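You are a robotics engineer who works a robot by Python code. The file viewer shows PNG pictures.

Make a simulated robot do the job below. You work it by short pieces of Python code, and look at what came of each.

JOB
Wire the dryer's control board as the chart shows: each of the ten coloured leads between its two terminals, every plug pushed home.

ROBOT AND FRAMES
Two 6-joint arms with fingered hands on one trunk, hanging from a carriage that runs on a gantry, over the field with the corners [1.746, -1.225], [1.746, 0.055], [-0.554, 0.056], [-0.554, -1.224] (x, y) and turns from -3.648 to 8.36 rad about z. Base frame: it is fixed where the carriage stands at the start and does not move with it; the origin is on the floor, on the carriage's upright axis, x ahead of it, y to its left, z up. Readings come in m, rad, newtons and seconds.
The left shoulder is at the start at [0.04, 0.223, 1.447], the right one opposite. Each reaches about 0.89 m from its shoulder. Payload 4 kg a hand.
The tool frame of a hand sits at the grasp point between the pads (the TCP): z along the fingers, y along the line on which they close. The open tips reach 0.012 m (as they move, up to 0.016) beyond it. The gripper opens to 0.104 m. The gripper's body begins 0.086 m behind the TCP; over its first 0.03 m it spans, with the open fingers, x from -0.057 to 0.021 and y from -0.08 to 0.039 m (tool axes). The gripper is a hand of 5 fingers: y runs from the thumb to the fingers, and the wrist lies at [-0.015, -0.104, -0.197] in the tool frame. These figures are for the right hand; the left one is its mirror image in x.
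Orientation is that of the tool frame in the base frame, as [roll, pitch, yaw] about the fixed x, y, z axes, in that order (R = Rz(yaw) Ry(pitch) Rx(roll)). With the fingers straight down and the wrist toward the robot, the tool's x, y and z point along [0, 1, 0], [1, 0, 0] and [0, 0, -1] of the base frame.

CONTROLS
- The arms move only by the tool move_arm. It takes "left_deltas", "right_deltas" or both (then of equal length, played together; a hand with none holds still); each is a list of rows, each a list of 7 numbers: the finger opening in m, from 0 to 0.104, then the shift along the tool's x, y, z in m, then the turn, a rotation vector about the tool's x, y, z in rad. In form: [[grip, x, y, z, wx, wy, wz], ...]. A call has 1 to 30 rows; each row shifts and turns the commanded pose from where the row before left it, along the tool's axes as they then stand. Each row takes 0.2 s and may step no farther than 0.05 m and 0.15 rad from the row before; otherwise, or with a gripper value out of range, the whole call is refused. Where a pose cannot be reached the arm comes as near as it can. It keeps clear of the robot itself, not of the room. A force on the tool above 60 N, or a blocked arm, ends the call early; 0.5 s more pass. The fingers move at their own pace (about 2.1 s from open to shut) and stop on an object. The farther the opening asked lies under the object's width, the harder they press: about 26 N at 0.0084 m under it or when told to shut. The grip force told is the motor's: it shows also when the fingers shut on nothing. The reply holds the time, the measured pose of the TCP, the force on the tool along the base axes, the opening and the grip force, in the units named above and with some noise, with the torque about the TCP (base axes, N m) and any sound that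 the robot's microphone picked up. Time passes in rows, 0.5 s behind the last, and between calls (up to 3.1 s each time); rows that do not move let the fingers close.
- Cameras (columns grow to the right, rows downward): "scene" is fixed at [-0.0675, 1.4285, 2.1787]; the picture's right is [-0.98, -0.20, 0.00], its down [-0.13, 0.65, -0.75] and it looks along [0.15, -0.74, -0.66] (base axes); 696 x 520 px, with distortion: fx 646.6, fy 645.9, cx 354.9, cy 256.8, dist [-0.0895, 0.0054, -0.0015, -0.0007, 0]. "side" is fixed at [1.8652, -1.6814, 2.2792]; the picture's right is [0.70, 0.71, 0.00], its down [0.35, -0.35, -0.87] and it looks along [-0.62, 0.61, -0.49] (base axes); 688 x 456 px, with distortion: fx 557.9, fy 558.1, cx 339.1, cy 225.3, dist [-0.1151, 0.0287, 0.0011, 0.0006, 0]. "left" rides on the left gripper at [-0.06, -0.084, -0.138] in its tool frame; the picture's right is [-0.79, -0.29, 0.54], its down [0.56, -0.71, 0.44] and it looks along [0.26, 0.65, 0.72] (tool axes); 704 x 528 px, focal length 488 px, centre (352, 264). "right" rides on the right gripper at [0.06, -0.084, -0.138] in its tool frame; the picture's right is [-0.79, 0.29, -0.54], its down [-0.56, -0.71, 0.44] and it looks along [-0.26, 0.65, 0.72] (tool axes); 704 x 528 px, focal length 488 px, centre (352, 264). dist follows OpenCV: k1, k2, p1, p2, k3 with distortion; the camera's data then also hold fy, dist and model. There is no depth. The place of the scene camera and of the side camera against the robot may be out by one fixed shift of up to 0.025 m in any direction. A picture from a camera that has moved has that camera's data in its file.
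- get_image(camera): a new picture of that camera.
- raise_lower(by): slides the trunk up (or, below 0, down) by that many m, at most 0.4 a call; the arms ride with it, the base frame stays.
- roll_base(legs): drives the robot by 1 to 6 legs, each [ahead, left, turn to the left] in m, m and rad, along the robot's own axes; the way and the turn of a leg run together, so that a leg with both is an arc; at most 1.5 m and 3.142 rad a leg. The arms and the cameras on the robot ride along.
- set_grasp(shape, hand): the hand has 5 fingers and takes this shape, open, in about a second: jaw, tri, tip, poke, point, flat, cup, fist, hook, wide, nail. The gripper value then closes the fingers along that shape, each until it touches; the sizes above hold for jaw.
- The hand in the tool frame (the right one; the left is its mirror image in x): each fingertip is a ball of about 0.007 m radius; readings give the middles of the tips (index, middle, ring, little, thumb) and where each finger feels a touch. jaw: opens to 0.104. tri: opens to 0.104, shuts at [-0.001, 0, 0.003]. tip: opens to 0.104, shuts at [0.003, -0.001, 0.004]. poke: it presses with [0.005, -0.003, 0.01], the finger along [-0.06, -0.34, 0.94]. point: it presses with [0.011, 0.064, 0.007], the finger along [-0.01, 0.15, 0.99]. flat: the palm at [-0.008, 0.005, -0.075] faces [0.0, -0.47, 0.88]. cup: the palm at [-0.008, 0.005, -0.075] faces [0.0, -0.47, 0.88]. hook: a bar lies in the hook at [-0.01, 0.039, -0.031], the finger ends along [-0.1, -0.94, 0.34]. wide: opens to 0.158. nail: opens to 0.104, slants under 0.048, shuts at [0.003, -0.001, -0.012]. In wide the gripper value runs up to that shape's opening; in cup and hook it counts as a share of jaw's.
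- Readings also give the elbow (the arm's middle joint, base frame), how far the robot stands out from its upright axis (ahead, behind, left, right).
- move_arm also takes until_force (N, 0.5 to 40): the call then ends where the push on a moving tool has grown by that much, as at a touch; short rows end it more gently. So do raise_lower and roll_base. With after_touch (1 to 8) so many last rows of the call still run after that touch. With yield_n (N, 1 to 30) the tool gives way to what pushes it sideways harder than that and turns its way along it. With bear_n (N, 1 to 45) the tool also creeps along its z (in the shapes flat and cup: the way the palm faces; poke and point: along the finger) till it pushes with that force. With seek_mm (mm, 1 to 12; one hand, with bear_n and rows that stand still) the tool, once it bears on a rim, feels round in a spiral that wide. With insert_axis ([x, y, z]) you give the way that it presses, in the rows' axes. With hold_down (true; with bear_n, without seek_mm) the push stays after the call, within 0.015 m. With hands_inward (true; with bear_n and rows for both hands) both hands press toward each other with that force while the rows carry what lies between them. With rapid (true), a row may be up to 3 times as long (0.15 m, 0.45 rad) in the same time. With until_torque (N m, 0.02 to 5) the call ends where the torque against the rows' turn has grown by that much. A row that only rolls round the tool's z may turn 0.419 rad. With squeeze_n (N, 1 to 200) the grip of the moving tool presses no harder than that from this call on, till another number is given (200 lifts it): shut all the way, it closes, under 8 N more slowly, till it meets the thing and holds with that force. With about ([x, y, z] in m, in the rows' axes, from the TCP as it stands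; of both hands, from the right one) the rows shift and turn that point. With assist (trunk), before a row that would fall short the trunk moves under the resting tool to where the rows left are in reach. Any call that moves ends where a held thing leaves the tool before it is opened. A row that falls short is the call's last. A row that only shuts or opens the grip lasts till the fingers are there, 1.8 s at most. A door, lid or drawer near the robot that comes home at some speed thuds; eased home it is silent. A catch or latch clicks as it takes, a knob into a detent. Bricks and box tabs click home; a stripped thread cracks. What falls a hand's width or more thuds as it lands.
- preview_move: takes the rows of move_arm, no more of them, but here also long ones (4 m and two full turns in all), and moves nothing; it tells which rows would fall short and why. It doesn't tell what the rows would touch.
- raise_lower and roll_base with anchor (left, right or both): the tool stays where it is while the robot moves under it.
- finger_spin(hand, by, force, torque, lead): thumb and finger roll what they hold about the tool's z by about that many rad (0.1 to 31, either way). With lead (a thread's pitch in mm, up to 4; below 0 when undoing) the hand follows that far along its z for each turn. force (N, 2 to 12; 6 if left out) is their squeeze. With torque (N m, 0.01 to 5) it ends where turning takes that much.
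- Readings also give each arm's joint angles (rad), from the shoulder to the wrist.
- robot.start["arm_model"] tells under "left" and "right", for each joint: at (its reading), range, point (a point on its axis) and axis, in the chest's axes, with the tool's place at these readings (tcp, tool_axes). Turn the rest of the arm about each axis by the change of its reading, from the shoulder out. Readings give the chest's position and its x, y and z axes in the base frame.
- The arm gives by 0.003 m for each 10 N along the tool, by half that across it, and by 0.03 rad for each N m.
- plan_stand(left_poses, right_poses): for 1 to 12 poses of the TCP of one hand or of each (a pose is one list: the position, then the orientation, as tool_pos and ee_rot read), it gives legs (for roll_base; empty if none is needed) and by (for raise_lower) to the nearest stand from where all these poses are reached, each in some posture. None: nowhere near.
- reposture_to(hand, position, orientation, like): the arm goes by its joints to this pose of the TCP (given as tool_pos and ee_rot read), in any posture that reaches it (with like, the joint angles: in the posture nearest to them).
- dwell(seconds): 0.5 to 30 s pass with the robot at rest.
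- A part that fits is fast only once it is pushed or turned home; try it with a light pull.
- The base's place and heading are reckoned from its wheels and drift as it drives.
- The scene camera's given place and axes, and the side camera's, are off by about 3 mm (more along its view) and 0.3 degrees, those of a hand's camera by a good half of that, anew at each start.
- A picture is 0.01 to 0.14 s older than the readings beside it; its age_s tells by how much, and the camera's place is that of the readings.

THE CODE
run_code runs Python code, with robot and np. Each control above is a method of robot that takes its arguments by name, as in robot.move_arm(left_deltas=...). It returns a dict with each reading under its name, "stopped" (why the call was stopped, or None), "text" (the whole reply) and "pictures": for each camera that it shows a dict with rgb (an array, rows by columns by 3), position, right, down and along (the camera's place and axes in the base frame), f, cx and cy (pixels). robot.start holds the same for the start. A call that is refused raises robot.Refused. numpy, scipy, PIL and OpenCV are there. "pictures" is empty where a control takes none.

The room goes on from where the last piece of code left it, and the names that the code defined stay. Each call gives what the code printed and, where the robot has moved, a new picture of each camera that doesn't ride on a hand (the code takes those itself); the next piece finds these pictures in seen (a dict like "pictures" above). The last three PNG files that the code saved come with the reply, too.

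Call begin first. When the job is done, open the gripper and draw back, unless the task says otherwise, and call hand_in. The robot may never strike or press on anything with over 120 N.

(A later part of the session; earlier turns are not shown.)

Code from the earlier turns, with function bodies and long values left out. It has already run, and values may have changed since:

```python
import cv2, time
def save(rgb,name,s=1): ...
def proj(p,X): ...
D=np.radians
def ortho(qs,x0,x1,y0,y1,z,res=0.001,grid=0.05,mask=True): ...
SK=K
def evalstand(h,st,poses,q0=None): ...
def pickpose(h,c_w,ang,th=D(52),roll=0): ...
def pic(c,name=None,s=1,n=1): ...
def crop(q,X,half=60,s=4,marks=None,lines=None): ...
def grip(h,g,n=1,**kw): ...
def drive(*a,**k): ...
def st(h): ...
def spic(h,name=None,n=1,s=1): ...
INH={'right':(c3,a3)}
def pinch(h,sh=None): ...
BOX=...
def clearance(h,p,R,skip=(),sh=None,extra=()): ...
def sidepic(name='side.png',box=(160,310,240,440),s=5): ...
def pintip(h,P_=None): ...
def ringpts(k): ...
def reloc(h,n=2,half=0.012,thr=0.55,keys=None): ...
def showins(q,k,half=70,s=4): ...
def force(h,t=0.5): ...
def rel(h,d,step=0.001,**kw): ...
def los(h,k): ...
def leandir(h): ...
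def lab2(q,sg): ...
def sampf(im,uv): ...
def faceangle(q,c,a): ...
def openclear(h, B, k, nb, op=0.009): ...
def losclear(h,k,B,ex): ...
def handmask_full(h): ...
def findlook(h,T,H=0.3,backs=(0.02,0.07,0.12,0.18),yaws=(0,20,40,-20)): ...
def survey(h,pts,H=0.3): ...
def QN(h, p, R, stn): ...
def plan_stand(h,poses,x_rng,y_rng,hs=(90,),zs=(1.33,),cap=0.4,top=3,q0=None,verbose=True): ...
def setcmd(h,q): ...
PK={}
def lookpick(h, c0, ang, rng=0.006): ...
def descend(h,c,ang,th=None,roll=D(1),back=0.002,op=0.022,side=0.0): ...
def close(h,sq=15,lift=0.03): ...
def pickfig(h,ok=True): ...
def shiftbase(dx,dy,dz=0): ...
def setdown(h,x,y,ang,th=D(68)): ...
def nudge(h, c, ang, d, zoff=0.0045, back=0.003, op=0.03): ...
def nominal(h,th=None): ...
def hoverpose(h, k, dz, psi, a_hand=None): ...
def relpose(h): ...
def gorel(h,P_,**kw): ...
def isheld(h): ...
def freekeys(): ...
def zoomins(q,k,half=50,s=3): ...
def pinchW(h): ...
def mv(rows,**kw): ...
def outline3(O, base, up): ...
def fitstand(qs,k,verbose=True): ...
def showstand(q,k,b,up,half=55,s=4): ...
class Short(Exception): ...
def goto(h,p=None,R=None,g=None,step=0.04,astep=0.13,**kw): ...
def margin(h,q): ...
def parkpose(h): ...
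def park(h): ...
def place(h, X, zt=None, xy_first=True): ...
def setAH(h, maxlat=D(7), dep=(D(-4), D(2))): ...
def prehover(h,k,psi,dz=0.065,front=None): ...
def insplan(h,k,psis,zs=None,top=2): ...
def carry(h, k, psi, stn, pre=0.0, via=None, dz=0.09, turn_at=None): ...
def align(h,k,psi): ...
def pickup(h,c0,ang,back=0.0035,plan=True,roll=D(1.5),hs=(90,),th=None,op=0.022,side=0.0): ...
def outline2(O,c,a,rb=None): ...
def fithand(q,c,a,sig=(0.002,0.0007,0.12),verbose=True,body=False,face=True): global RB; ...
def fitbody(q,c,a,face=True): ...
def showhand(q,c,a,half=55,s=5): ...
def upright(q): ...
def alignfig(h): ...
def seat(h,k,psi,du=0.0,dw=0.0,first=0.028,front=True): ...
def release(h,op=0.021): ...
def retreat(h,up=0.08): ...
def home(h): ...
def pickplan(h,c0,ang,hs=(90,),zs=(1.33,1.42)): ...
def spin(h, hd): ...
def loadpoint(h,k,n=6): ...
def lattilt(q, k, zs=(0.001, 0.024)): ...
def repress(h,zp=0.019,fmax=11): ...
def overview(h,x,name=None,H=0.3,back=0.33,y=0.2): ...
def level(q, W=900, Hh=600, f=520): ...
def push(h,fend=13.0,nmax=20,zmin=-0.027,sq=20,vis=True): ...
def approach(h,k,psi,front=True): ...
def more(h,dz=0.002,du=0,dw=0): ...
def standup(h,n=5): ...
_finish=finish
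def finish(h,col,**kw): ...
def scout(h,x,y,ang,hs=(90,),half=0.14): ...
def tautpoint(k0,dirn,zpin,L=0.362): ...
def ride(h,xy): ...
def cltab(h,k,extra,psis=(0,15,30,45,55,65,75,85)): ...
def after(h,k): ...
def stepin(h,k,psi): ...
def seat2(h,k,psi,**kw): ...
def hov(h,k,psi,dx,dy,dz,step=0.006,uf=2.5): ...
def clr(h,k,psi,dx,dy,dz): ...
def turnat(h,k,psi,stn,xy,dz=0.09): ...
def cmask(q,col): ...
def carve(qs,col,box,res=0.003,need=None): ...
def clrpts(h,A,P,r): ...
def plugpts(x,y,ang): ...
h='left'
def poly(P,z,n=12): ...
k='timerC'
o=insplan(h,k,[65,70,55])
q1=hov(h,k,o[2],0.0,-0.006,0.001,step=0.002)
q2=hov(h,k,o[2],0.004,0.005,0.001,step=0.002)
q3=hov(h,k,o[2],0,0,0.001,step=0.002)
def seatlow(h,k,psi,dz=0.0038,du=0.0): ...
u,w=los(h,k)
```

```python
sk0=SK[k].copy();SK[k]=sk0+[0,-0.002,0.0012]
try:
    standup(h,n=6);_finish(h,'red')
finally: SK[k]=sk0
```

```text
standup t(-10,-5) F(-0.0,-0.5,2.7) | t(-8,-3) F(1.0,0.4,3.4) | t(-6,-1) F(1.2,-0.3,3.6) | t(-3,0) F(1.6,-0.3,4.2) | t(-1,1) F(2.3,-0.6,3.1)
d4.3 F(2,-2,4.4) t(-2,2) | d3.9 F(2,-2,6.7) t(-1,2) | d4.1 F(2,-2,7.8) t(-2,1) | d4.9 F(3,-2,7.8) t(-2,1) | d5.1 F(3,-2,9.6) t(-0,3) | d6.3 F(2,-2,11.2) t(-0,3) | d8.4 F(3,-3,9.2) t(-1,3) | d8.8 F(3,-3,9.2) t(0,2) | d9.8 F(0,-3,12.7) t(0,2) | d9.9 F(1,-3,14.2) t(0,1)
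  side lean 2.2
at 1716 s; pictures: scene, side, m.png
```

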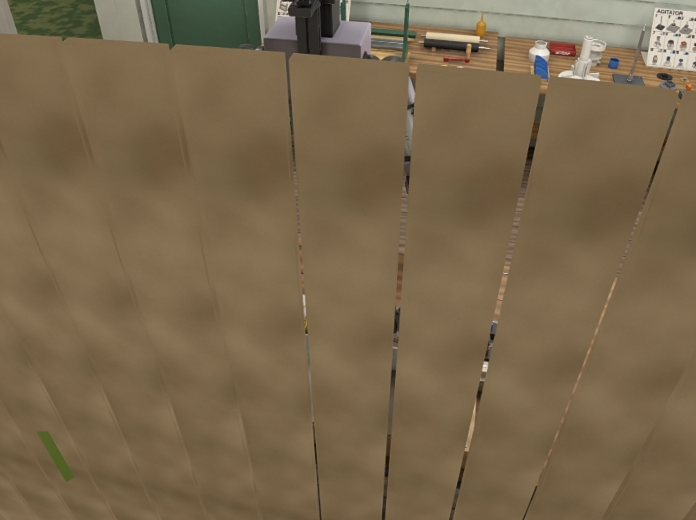

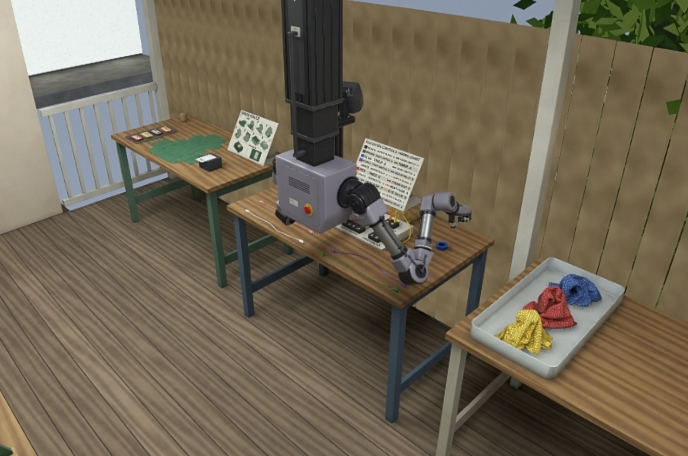

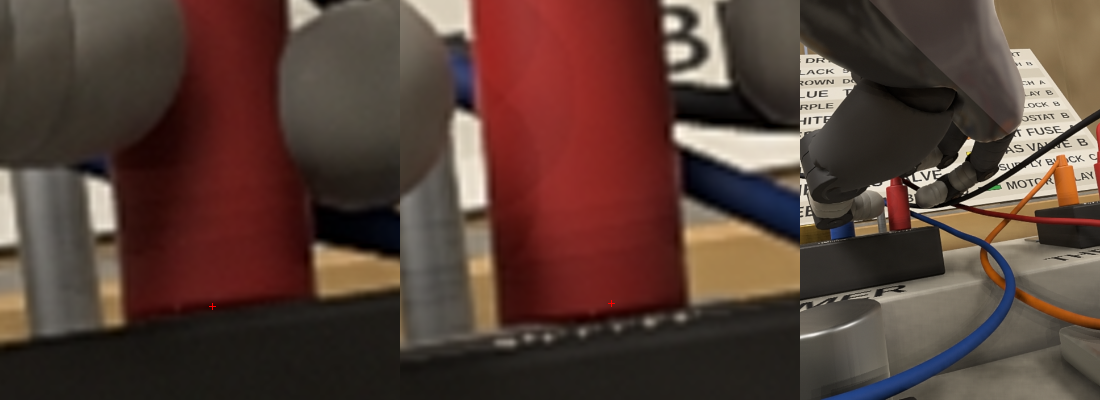

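```python
after(h,k)
q=overview('left',0.0,None);q=reloc('left',half=0.02,keys=freekeys());save(level(q),'b.png');OV1=q
drive(0.2,-0.62)
V=survey('left',[(0.1,0.14),(-0.03,0.14),(-0.16,0.14)],0.33)
save(ortho(V,-0.3,0.25,-0.05,0.30,0.8354,res=0.0005),'m.png')
```

```text
timerC base mm [-1.  -0.1  0.5] lean x,y deg [0.5 0.4] 3.24
register ['supB', 'startB', 'motorA', 'motorC'] corr mm/mrad [ 1.1  2.  -0.5  1.1] maxres 0.16
  reloc vs cmd mm [-3.2 -2.   1.3] [-1. -5. -0.]
at 1742 s; pictures: scene, side, a.png, b.png, m.png
```

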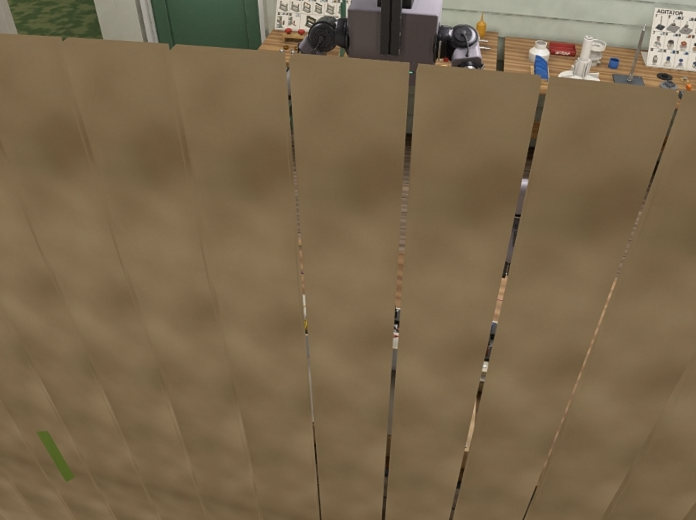

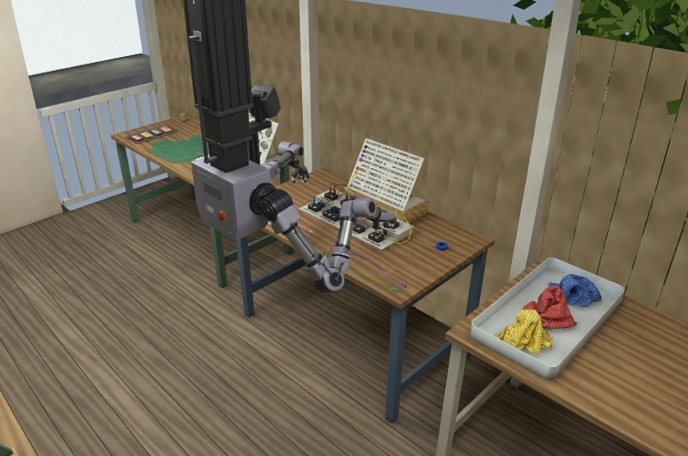

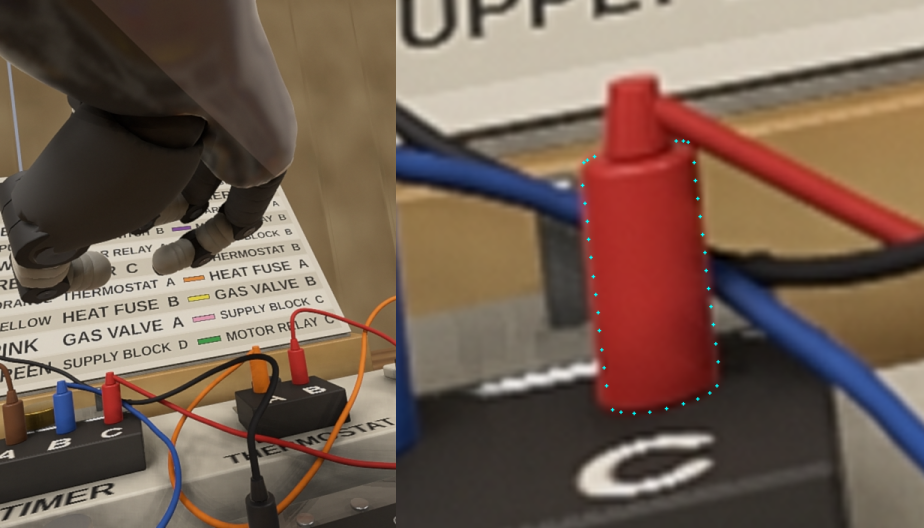

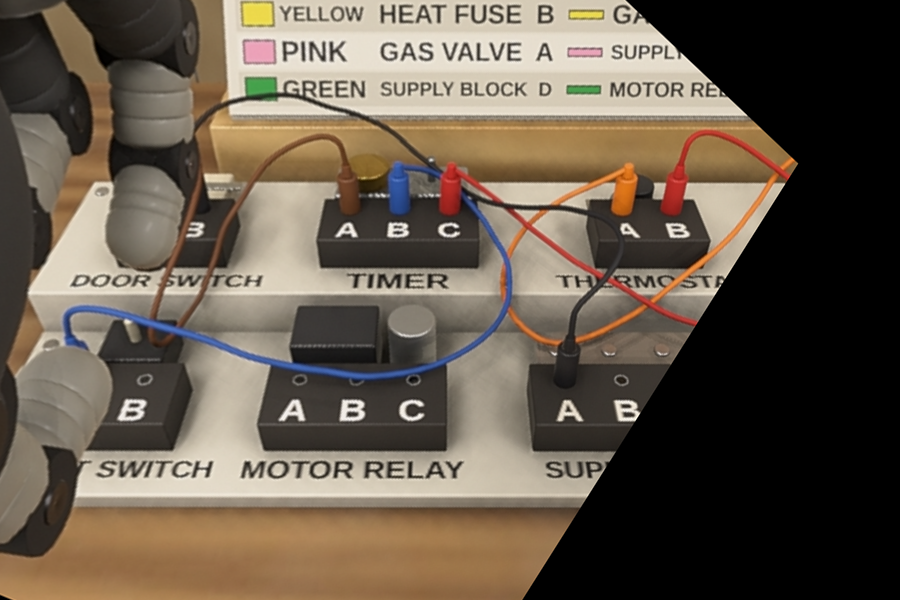

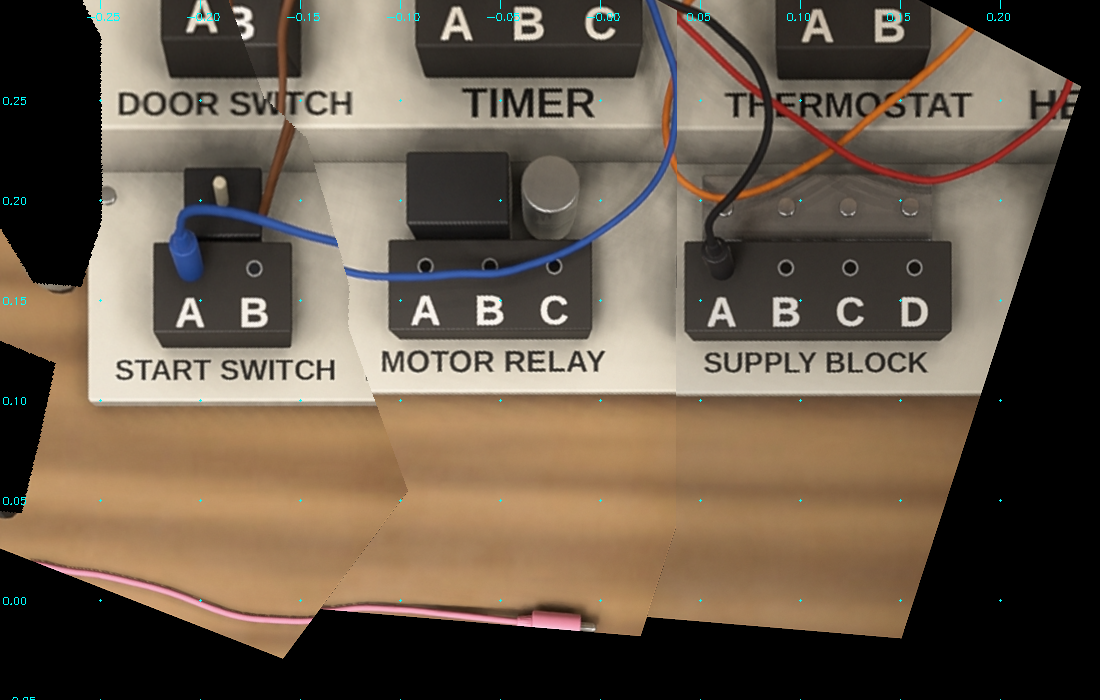

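```python
P=carve([OV1]+V,'blue',(-0.22,0.06,0.12,0.30,0.81,0.92),res=0.002)
for x in np.arange(-0.2,0.05,0.015):
    s=P[(abs(P[:,0]-x)<0.002)&(P[:,1]<0.26)]
    if len(s): print(round(x,3),len(s),np.median(s,0).round(3),s.std(0).round(3))
# relay box and can: top heights by eye
ims=[]
for q in (OV1,V[1]):
    im=np.array(q['rgb']).copy();t=np.linspace(0,2*np.pi,30);z=0.8474
    X=np.vstack([np.stack([-0.0255+0.0135*np.cos(t),0.200+0.0135*np.sin(t),np.full(30,z)],1),poly([(-0.095,0.184),(-0.047,0.184),(-0.047,0.216),(-0.095,0.216),(-0.095,0.184)],0.8434,8)])
    for uv in proj(q,X): im[int(round(uv[1])),int(round(uv[0]))]=(255,0,0)
    q_=dict(q);q_['rgb']=im;ims.append(crop(q_,np.array([-0.055,0.19,0.84]),90,4))
save(np.hstack(ims),'m.png')
```

```text
-0.2 192 [-0.2    0.162  0.878] [0.001 0.005 0.009]
-0.185 83 [-0.184  0.164  0.89 ] [0.001 0.006 0.008]
-0.17 128 [-0.17   0.164  0.887] [0.001 0.009 0.013]
-0.155 122 [-0.154  0.16   0.884] [0.001 0.008 0.012]
-0.14 114 [-0.141  0.156  0.883] [0.001 0.008 0.012]
-0.125 109 [-0.126  0.156  0.874] [0.001 0.008 0.012]
-0.11 57 [-0.112  0.15   0.874] [0.001 0.006 0.01 ]
-0.095 62 [-0.094  0.154  0.86 ] [0.001 0.004 0.006]
-0.08 77 [-0.08   0.156  0.854] [0.001 0.004 0.007]
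-0.065 74 [-0.066  0.16   0.848] [0.001 0.004 0.007]
-0.05 72 [-0.052  0.162  0.842] [0.001 0.004 0.007]
-0.035 66 [-0.036  0.166  0.838] [0.001 0.004 0.007]
-0.02 73 [-0.02   0.172  0.838] [0.001 0.02  0.019]
-0.005 47 [-0.006  0.18   0.838] [0.001 0.003 0.006]
0.01 48 [0.01  0.19  0.837] [0.001 0.003 0.005]
0.025 108 [0.026 0.208 0.849] [0.001 0.025 0.013]
at 1742 s; pictures: m.png
```

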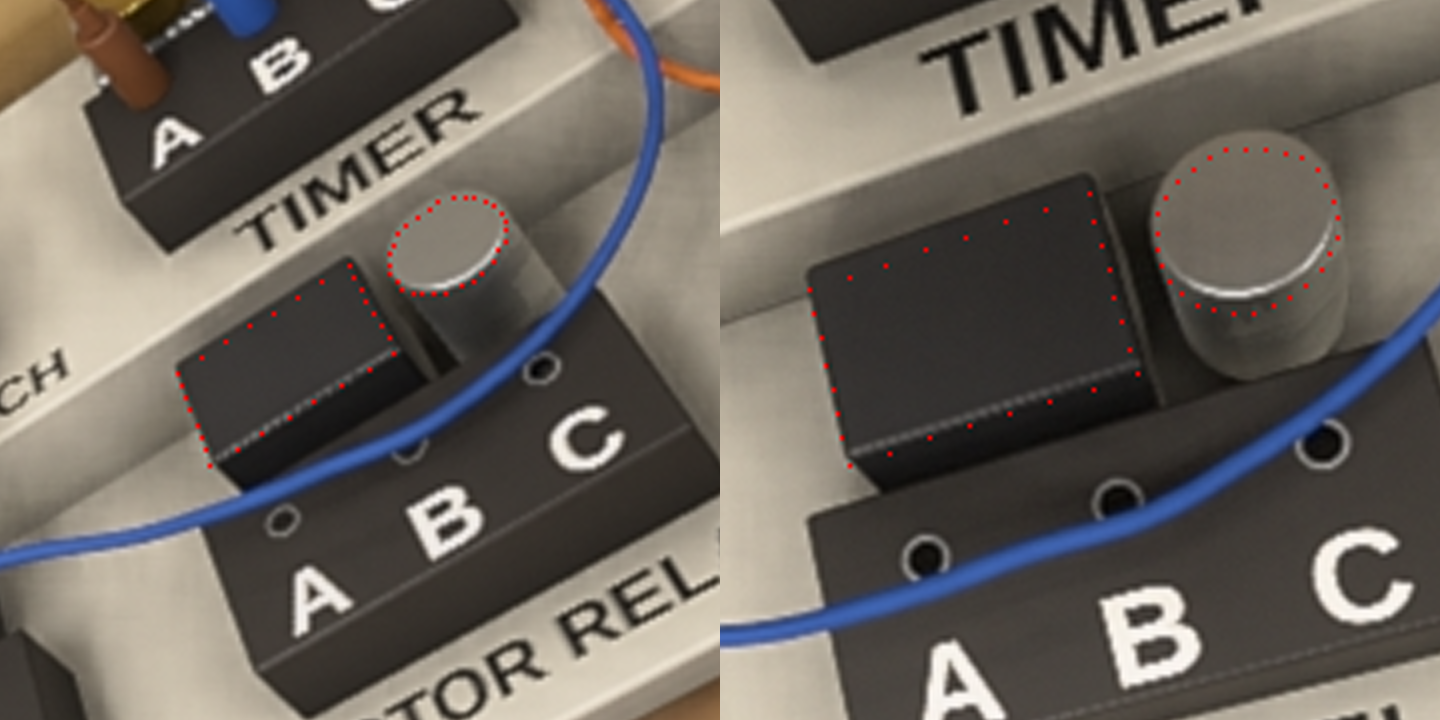

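```python
i=[b[0] for b in BOX].index('motor_part');BOX[i]=('motor_part',-0.096,-0.046,0.184,0.218,0.845)
BOX.append(('can',-0.0395,-0.0115,0.187,0.215,0.8505))
park('left')
h='right'
def c3(A): return sorted([(v[0],n,v[1]) for n,v in clearance(h,*A).items()])[:3]
for th in (75,85,95):
    print(th,'grab',c3(pickpose(h,[-0.088,0.155,0.846],np.pi,th=D(th),roll=D(3))))
    for ro in (10,20):
        for P_ in [(-0.045,0.228,0.865),(-0.045,0.235,0.87)]:
            print('   ',ro,P_,c3(pickpose(h,P_,np.pi,th=D(th),roll=D(ro))))
print(pinch(h)[0])
```

```text
75 grab [(1, 'index', 'motor_part'), (2, 'tips', 'motor'), (7, 'curl', 'motor_part')]
    10 (-0.045, 0.228, 0.865) [(-1, 'index', 'timer'), (5, 'curl', 'timer'), (5, 'tips', 'can')]
    10 (-0.045, 0.235, 0.87) [(1, 'tips', 'timer'), (4, 'index', 'timer'), (9, 'curl', 'timer')]
    20 (-0.045, 0.228, 0.865) [(3, 'tips', 'can'), (4, 'index', 'timer'), (4, 'thumb', 'can')]
    20 (-0.045, 0.235, 0.87) [(2, 'tips', 'timer'), (8, 'index', 'timer'), (8, 'thumb', 'can')]
85 grab [(1, 'index', 'motor_part'), (2, 'tips', 'motor'), (9, 'thumb', 'motor')]
    10 (-0.045, 0.228, 0.865) [(0, 'index', 'timer'), (5, 'tips', 'can'), (9, 'curl', 'timer')]
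    10 (-0.045, 0.235, 0.87) [(1, 'tips', 'timer'), (5, 'index', 'timer'), (13, 'thumb', 'can')]
    20 (-0.045, 0.228, 0.865) [(3, 'tips', 'can'), (4, 'index', 'timer'), (4, 'thumb', 'can')]
    20 (-0.045, 0.235, 0.87) [(2, 'tips', 'timer'), (8, 'thumb', 'can'), (9, 'index', 'timer')]
95 grab [(2, 'index', 'motor_part'), (2, 'tips', 'motor'), (8, 'thumb', 'motor')]
    10 (-0.045, 0.228, 0.865) [(0, 'index', 'timer'), (5, 'tips', 'can'), (9, 'thumb', 'can')]
    10 (-0.045, 0.235, 0.87) [(1, 'tips', 'timer'), (5, 'index', 'timer'), (13, 'thumb', 'can')]
    20 (-0.045, 0.228, 0.865) [(4, 'tips', 'can'), (5, 'index', 'timer'), (5, 'thumb', 'can')]
    20 (-0.045, 0.235, 0.87) [(2, 'tips', 'timer'), (8, 'thumb', 'can'), (10, 'index', 'timer')]
[ 0.0041 -0.001  -0.0123]
at 1745 s; pictures: scene, side
```

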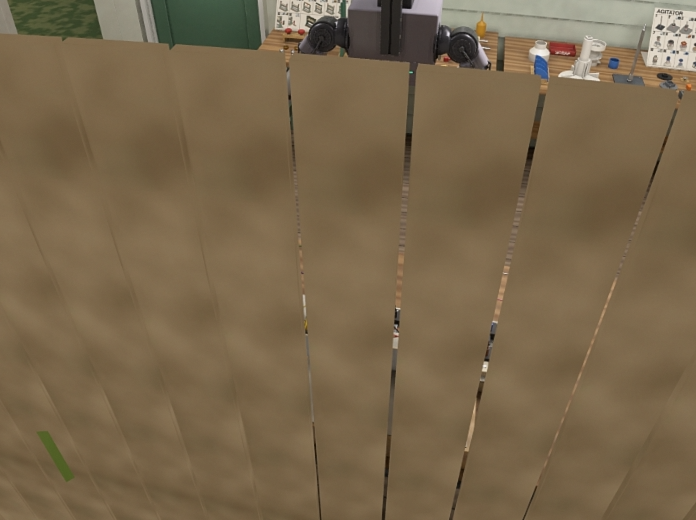

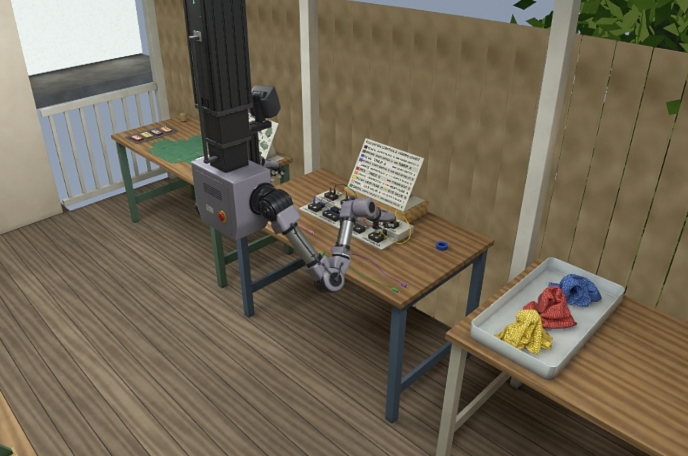

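```python
G=pickpose(h,[-0.098,0.153,0.849],np.pi,th=D(85),roll=D(10));E=pickpose(h,[-0.045,0.226,0.868],np.pi,th=D(85),roll=D(18))
out=[]
for sx in np.arange(-0.54,-0.2,0.05):
    for sy in np.arange(-0.55,-0.25,0.05):
        m,Q,ze=evalstand(h,(sx,sy,np.pi/2,1.33),[(G[0]+[0,0,0.12],G[1]),G,E,(E[0]+[0,0,0.1],E[1])],QN(h,0,0,0))
        if ze>0.97: out.append((round(m,2),round(sx,2),round(sy,2),round(ze,2)))
out.sort(reverse=True);print(out[:6])
drive(out[0][1],out[0][2],np.pi/2)
goto(h,G[0]+[0,0,0.12],G[1],g=0.026);qa=reloc(h,half=0.02,keys=freekeys())
goto(h,G[0]+[0,0,0.05],G[1]);qb=reloc(h,keys=freekeys())
P=carve([OV1,qa,qb]+V,'blue',(-0.15,0.0,0.12,0.20,0.82,0.90),res=0.0015,need=3)
for x in np.arange(-0.13,-0.02,0.01):
    s=P[(abs(P[:,0]-x)<0.001)]
    if len(s): print(round(x,3),len(s),np.median(s,0).round(3),s.std(0).round(3))
save(np.hstack([qa['rgb'],qb['rgb']]),'m.png')
```

```text
[(np.float64(0.53), np.float64(-0.54), np.float64(-0.35), np.float64(1.03)), (np.float64(0.53), np.float64(-0.54), np.float64(-0.4), np.float64(1.02)), (np.float64(0.49), np.float64(-0.49), np.float64(-0.35), np.float64(1.01)), (np.float64(0.48), np.float64(-0.49), np.float64(-0.4), np.float64(1.01)), (np.float64(0.47), np.float64(-0.54), np.float64(-0.45), np.float64(1.03)), (np.float64(0.43), np.float64(-0.49), np.float64(-0.45), np.float64(1.02))]
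register ['supB', 'supC', 'startB', 'motorA'] corr mm/mrad [-1.3 -1.  -0.4  0.9] maxres 21.78
  reloc vs cmd mm [-1.   0.1  1.9] [-6.  1. -2.]
register ['supB', 'startB'] corr mm/mrad [-0.3 -0.7 -0.2 -2.4] maxres 0.05
  reloc vs cmd mm [ 1.7  1.2 -0.9] [ 3. -2.  1.]
-0.13 58 [-0.13   0.155  0.878] [0.    0.006 0.009]
-0.12 51 [-0.12   0.153  0.875] [0.    0.005 0.008]
-0.11 73 [-0.111  0.152  0.869] [0.001 0.005 0.008]
-0.1 40 [-0.1    0.155  0.863] [0.    0.003 0.006]
-0.09 48 [-0.09   0.155  0.857] [0.    0.003 0.006]
-0.08 122 [-0.081  0.156  0.854] [0.001 0.004 0.007]
-0.07 57 [-0.07   0.159  0.85 ] [0.    0.004 0.007]
-0.06 64 [-0.06   0.161  0.845] [0.    0.004 0.007]
-0.05 129 [-0.049  0.162  0.842] [0.001 0.004 0.007]
-0.04 58 [-0.04   0.165  0.84 ] [0.    0.004 0.007]
-0.03 63 [-0.03   0.168  0.838] [0.    0.004 0.007]
at 1753 s; pictures: scene, side, m.png
```

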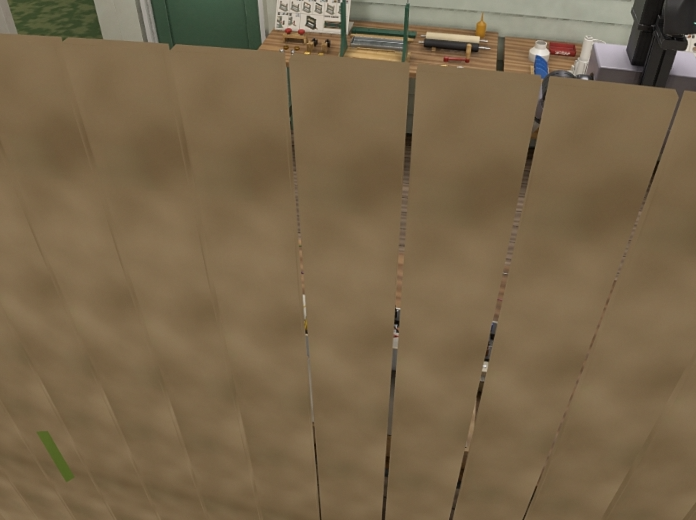

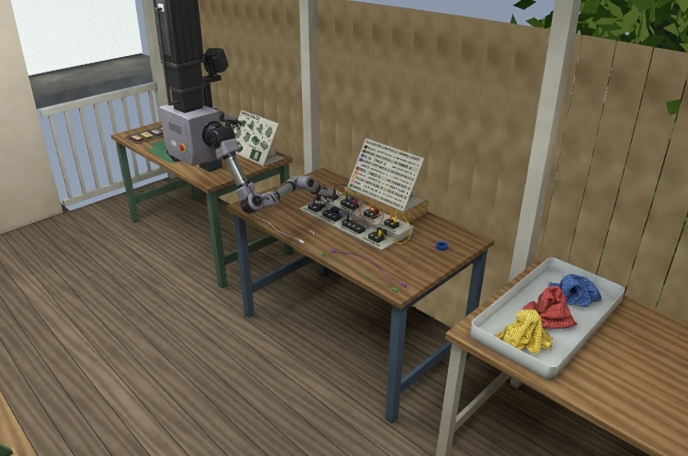

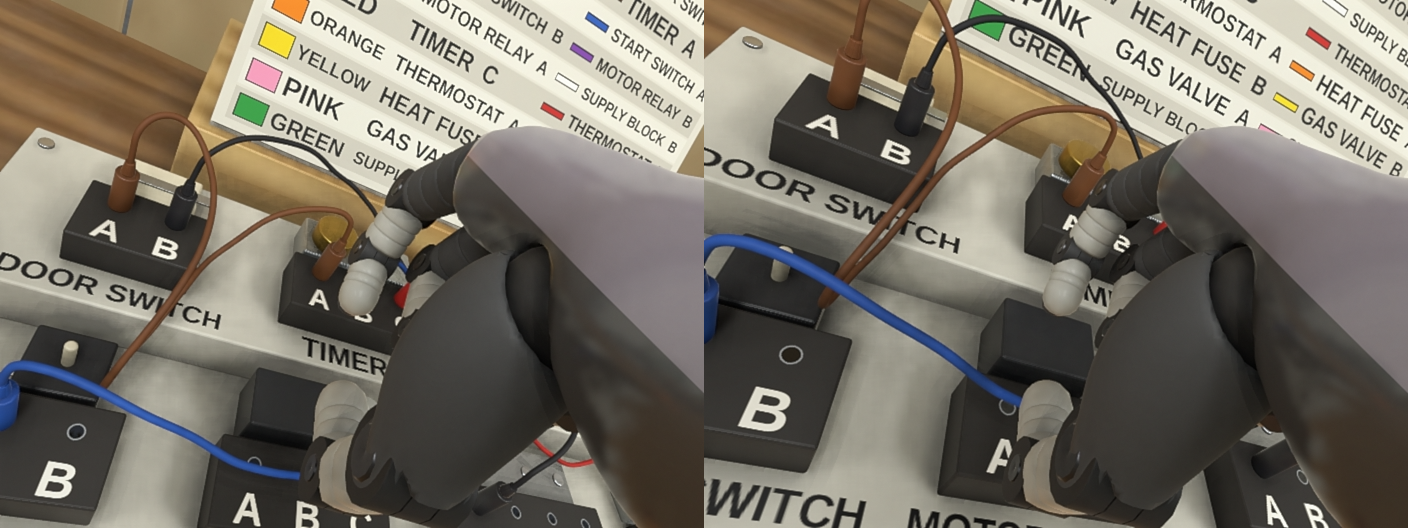

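```python
G=pickpose(h,[-0.098,0.154,0.849],np.pi,th=D(85),roll=D(10))
r=goto(h,*G,step=0.004,until_force=2.5);st(h);q1=spic(h)
grip(h,0.0,6,squeeze_n=8);st(h);q2=spic(h)
r=rel(h,[0.004,0.002,0.03],step=0.005,until_force=2.5);st(h);q3=spic(h)
save(np.hstack([x['rgb'][130:528,0:480] for x in (q1,q2,q3)]),'m.png')
```

```text
F [-0.2, 0.2, 0.2] w 0.025 gf 0.1 tips [0.0073, 0.019, -0.0121] [0.0004, -0.0215, -0.0127] []
  F [0.1, -1.0, 0.4] w 0.0 gf 8.3 tips [0.0054, 0.0018, -0.0117] [-0.0014, -0.0051, -0.0132] []
  F [-0.1, -0.9, -0.3] w 0.0 gf 7.8 tips [0.006, 0.0025, -0.0116] [-0.0025, -0.0051, -0.0139] []
at 1765 s; pictures: scene, side, m.png
```

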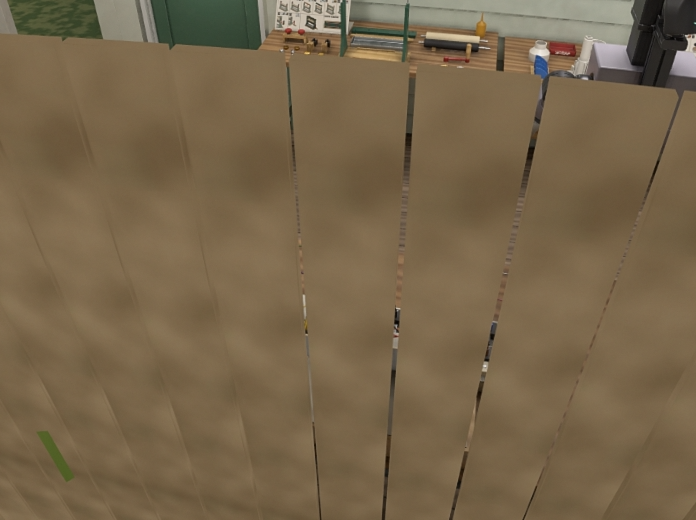

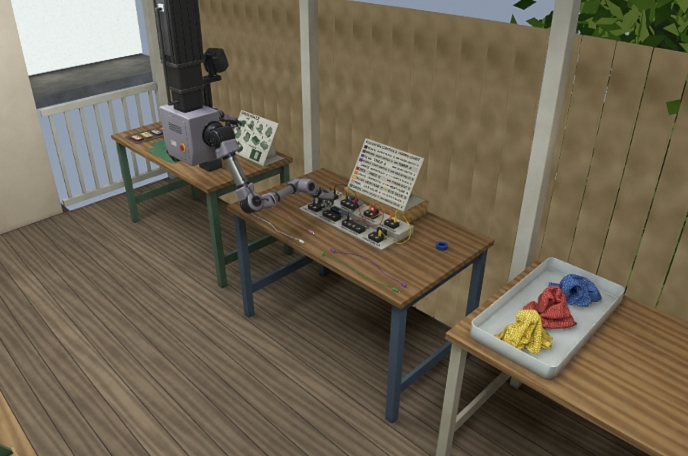

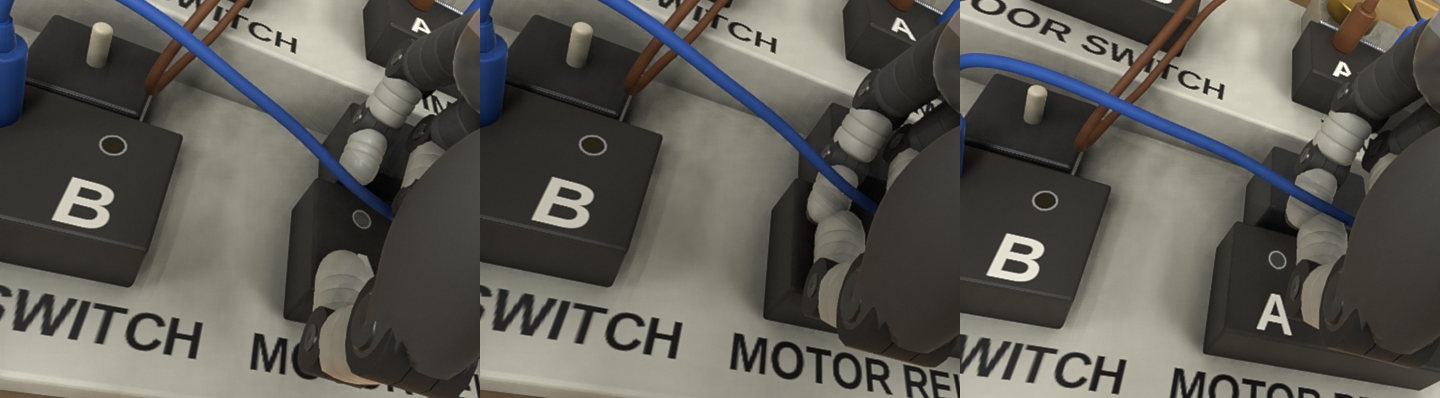

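```python
ims=[]
for P_,ro in [((-0.05,0.172,0.888),12),((-0.042,0.226,0.888),18),((-0.042,0.227,0.868),18)]:
    A=pickpose(h,P_,np.pi,th=D(85),roll=D(ro));print(c3(A))
    r=goto(h,*A,step=0.005,until_force=2.5);print(force(h));ims.append(spic(h))
    if r['stopped']: break
save(np.hstack([x['rgb'][100:528,0:480] for x in ims]),'m.png')
a=robot.get_image(camera='side')['pictures']['side']['rgb'];save(cv2.resize(np.ascontiguousarray(a[170:250,290:400]),None,fx=7,fy=7,interpolation=cv2.INTER_CUBIC),'b.png')
```

```text
[(34, 'tips', 'can'), (42, 'index', 'can'), (43, 'thumb', 'motor')]
[ 0.09 -0.38 -0.37]
[(21, 'tips', 'timer'), (23, 'index', 'plug_timerB'), (25, 'thumb', 'can')]
[-0.12 -0.28  0.07]
[(6, 'thumb', 'can'), (6, 'tips', 'can'), (7, 'index', 'timer')]
[-0.2  -0.07 -0.45]
at 1782 s; pictures: scene, side, m.png, b.png
```

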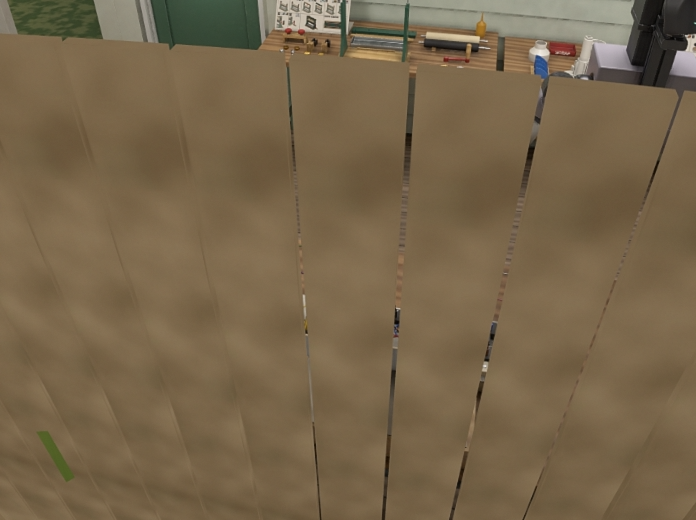

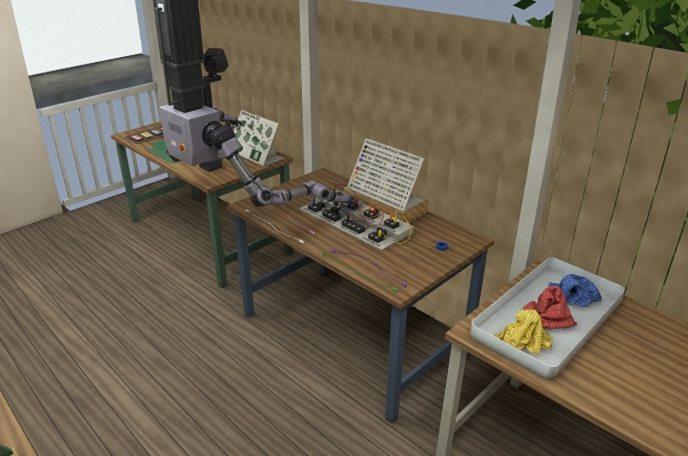

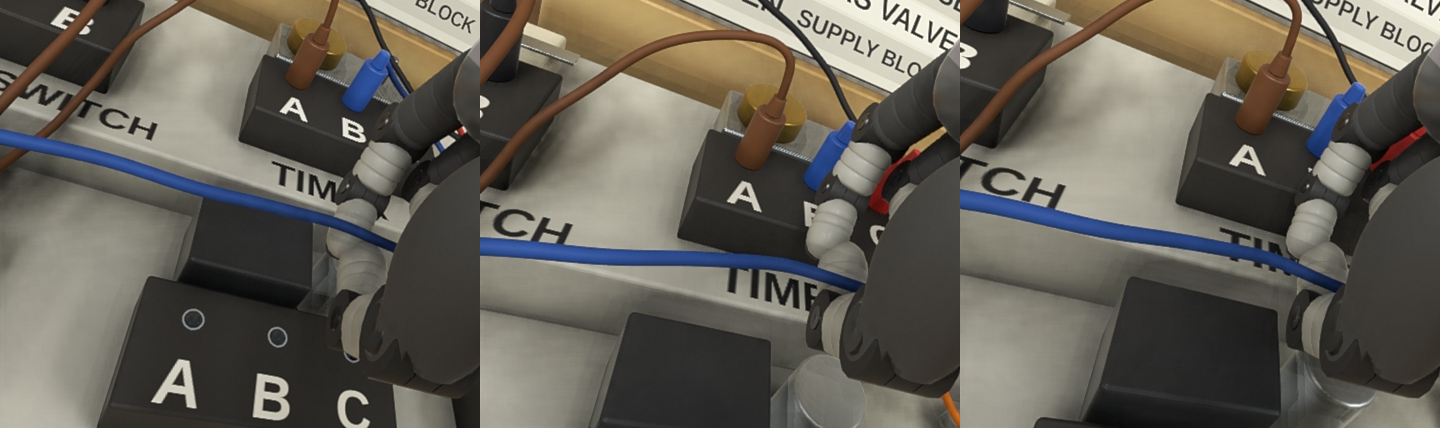

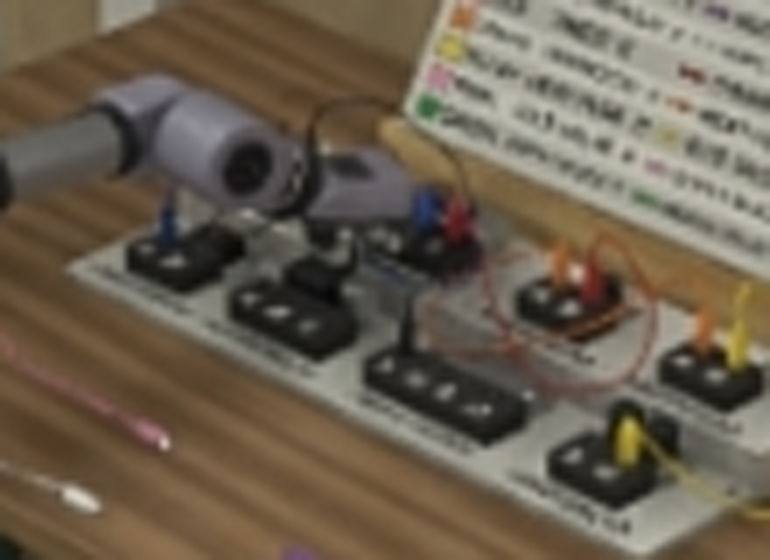

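```python
ims=[]
for P_,ro in [((-0.078,0.228,0.869),18),((-0.113,0.232,0.868),16),((-0.118,0.248,0.860),10)]:
    A=pickpose(h,P_,np.pi,th=D(85),roll=D(ro));c_=c3(A);print(c_)
    if c_[0][0]<2: print('skip');break
    r=goto(h,*A,step=0.005,until_force=2.5);print(force(h));ims.append(spic(h))
    if r['stopped']: break
save(np.hstack([x['rgb'][100:528,0:480] for x in ims]),'m.png')
a=robot.get_image(camera='side')['pictures']['side']['rgb'];save(cv2.resize(np.ascontiguousarray(a[170:250,290:400]),None,fx=7,fy=7,interpolation=cv2.INTER_CUBIC),'b.png')
```

```text
[(7, 'index', 'timer'), (8, 'tips', 'timer'), (11, 'thumb', 'motor_part')]
[-0.06 -0.52 -0.28]
[(14, 'curl', 'timer'), (15, 'tips', 'tier'), (19, 'index', 'timer')]
[-0.02 -0.17  0.35]
[(6, 'curl', 'timer'), (7, 'tips', 'tier'), (12, 'thumb', 'tier')]
[ 0.25 -0.16  0.01]
at 1797 s; pictures: scene, side, m.png, b.png
```

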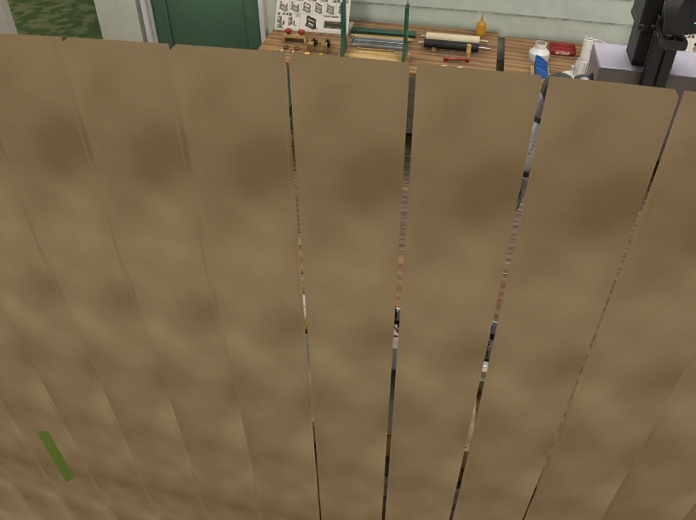

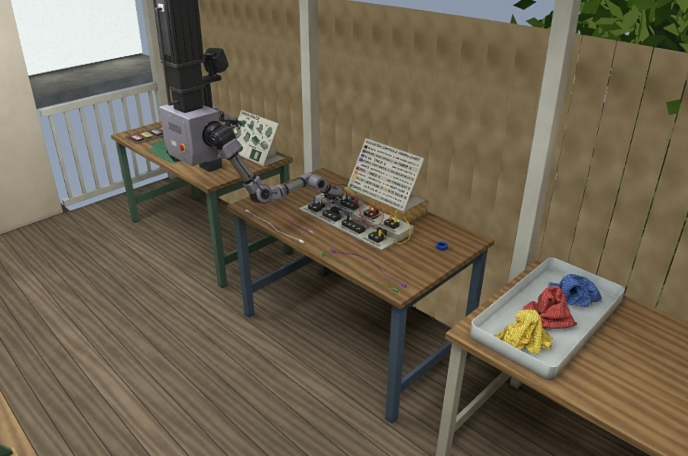

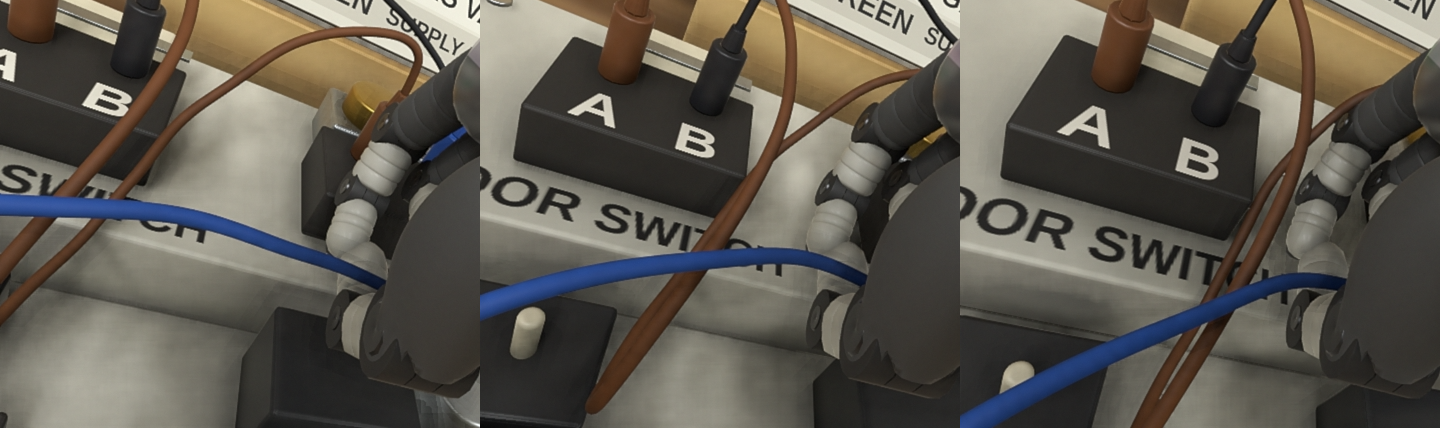

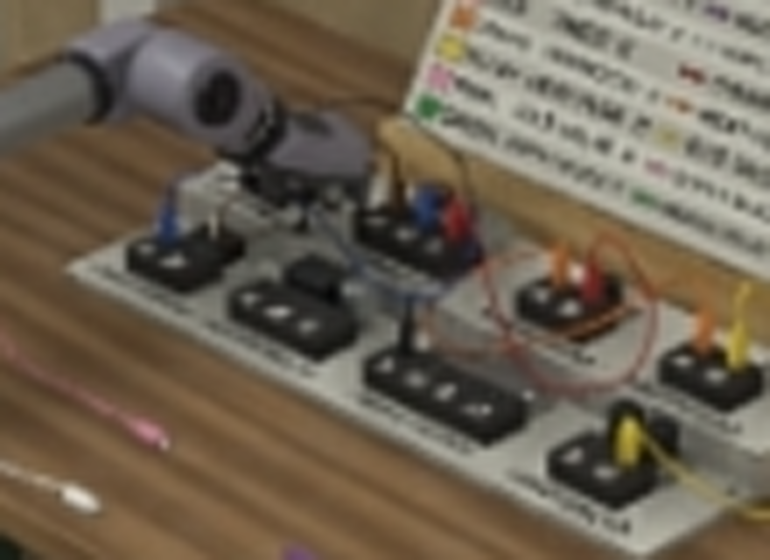

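```python
ims=[]
A=pickpose(h,(-0.121,0.215,0.860),np.pi,th=D(85),roll=D(8));print(c3(A));goto(h,*A,step=0.005,until_force=2.5)
grip(h,0.04,4);ims.append(spic(h))
A=pickpose(h,(-0.121,0.197,0.860),np.pi,th=D(85),roll=D(4));print(c3(A));goto(h,*A,step=0.005,until_force=2.5);ims.append(spic(h))
r=rel(h,[0,0,0.015],step=0.005,until_force=2.5);ims.append(spic(h));st(h)
save(np.hstack([x['rgb'][100:528,0:480] for x in ims]),'m.png')
```

```text
[(11, 'tips', 'tier'), (14, 'curl', 'timer'), (19, 'index', 'tier')]
[(18, 'index', 'tier'), (20, 'tips', 'tier'), (24, 'curl', 'motor_part')]
  F [-0.7, 0.2, 0.8] w 0.0386 gf 0.2 tips [0.0081, 0.0263, -0.0111] [0.0002, -0.0272, -0.0136] []
at 1807 s; pictures: scene, side, m.png
```

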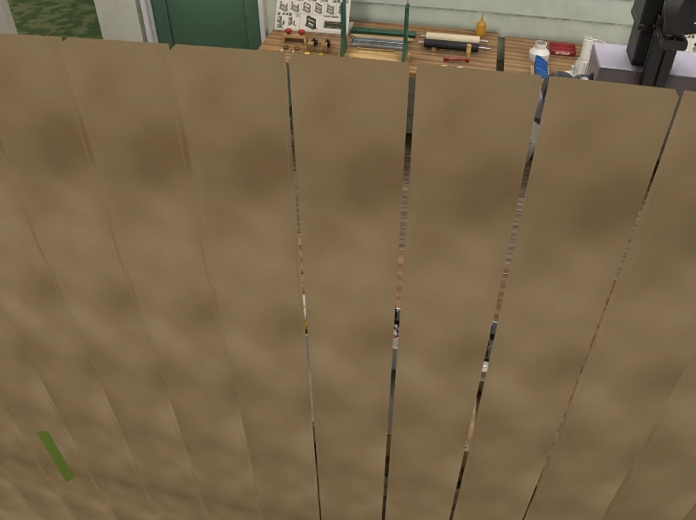

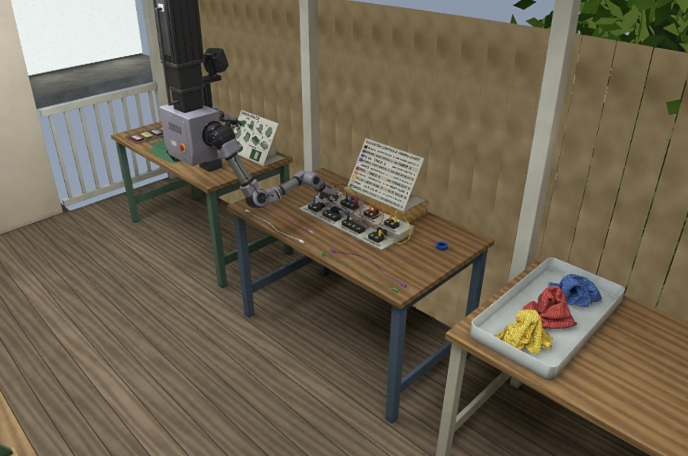

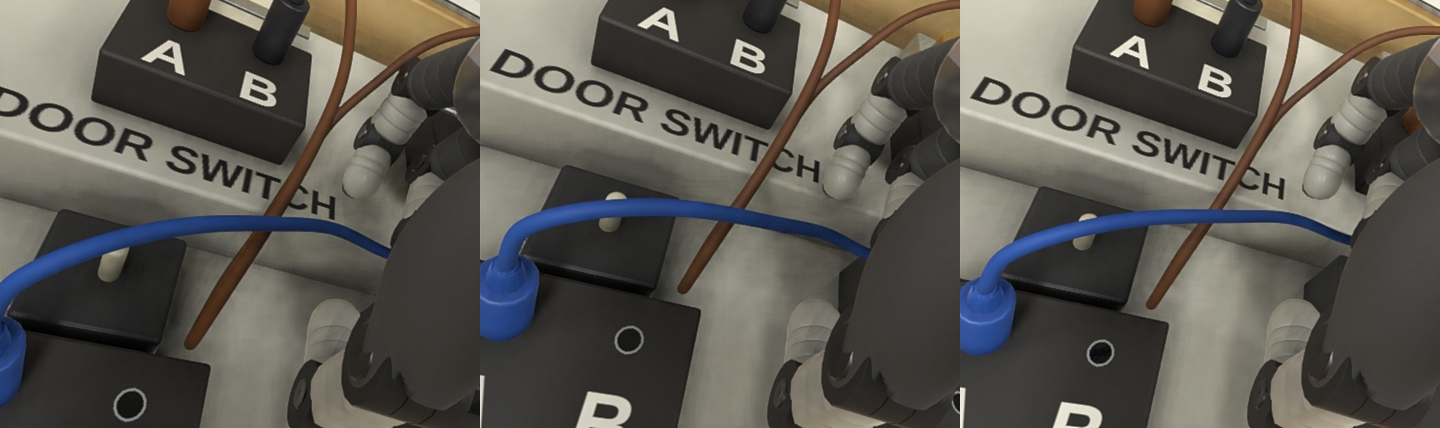

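```python
r=rel(h,[0,0,0.07],step=0.007,until_force=2.5);print(r['stopped'])
rel(h,[0,-0.05,0.05],step=0.02,until_force=3);grip(h,0.022,1)
drive(-0.4,-0.55)
V=survey(h,[(-0.12,0.17),(0.03,0.17)],0.3)
save(ortho(V,-0.27,0.2,0.08,0.30,0.8354,res=0.0005),'m.png')
```

```text
None
at 1823 s; pictures: scene, side, m.png
```

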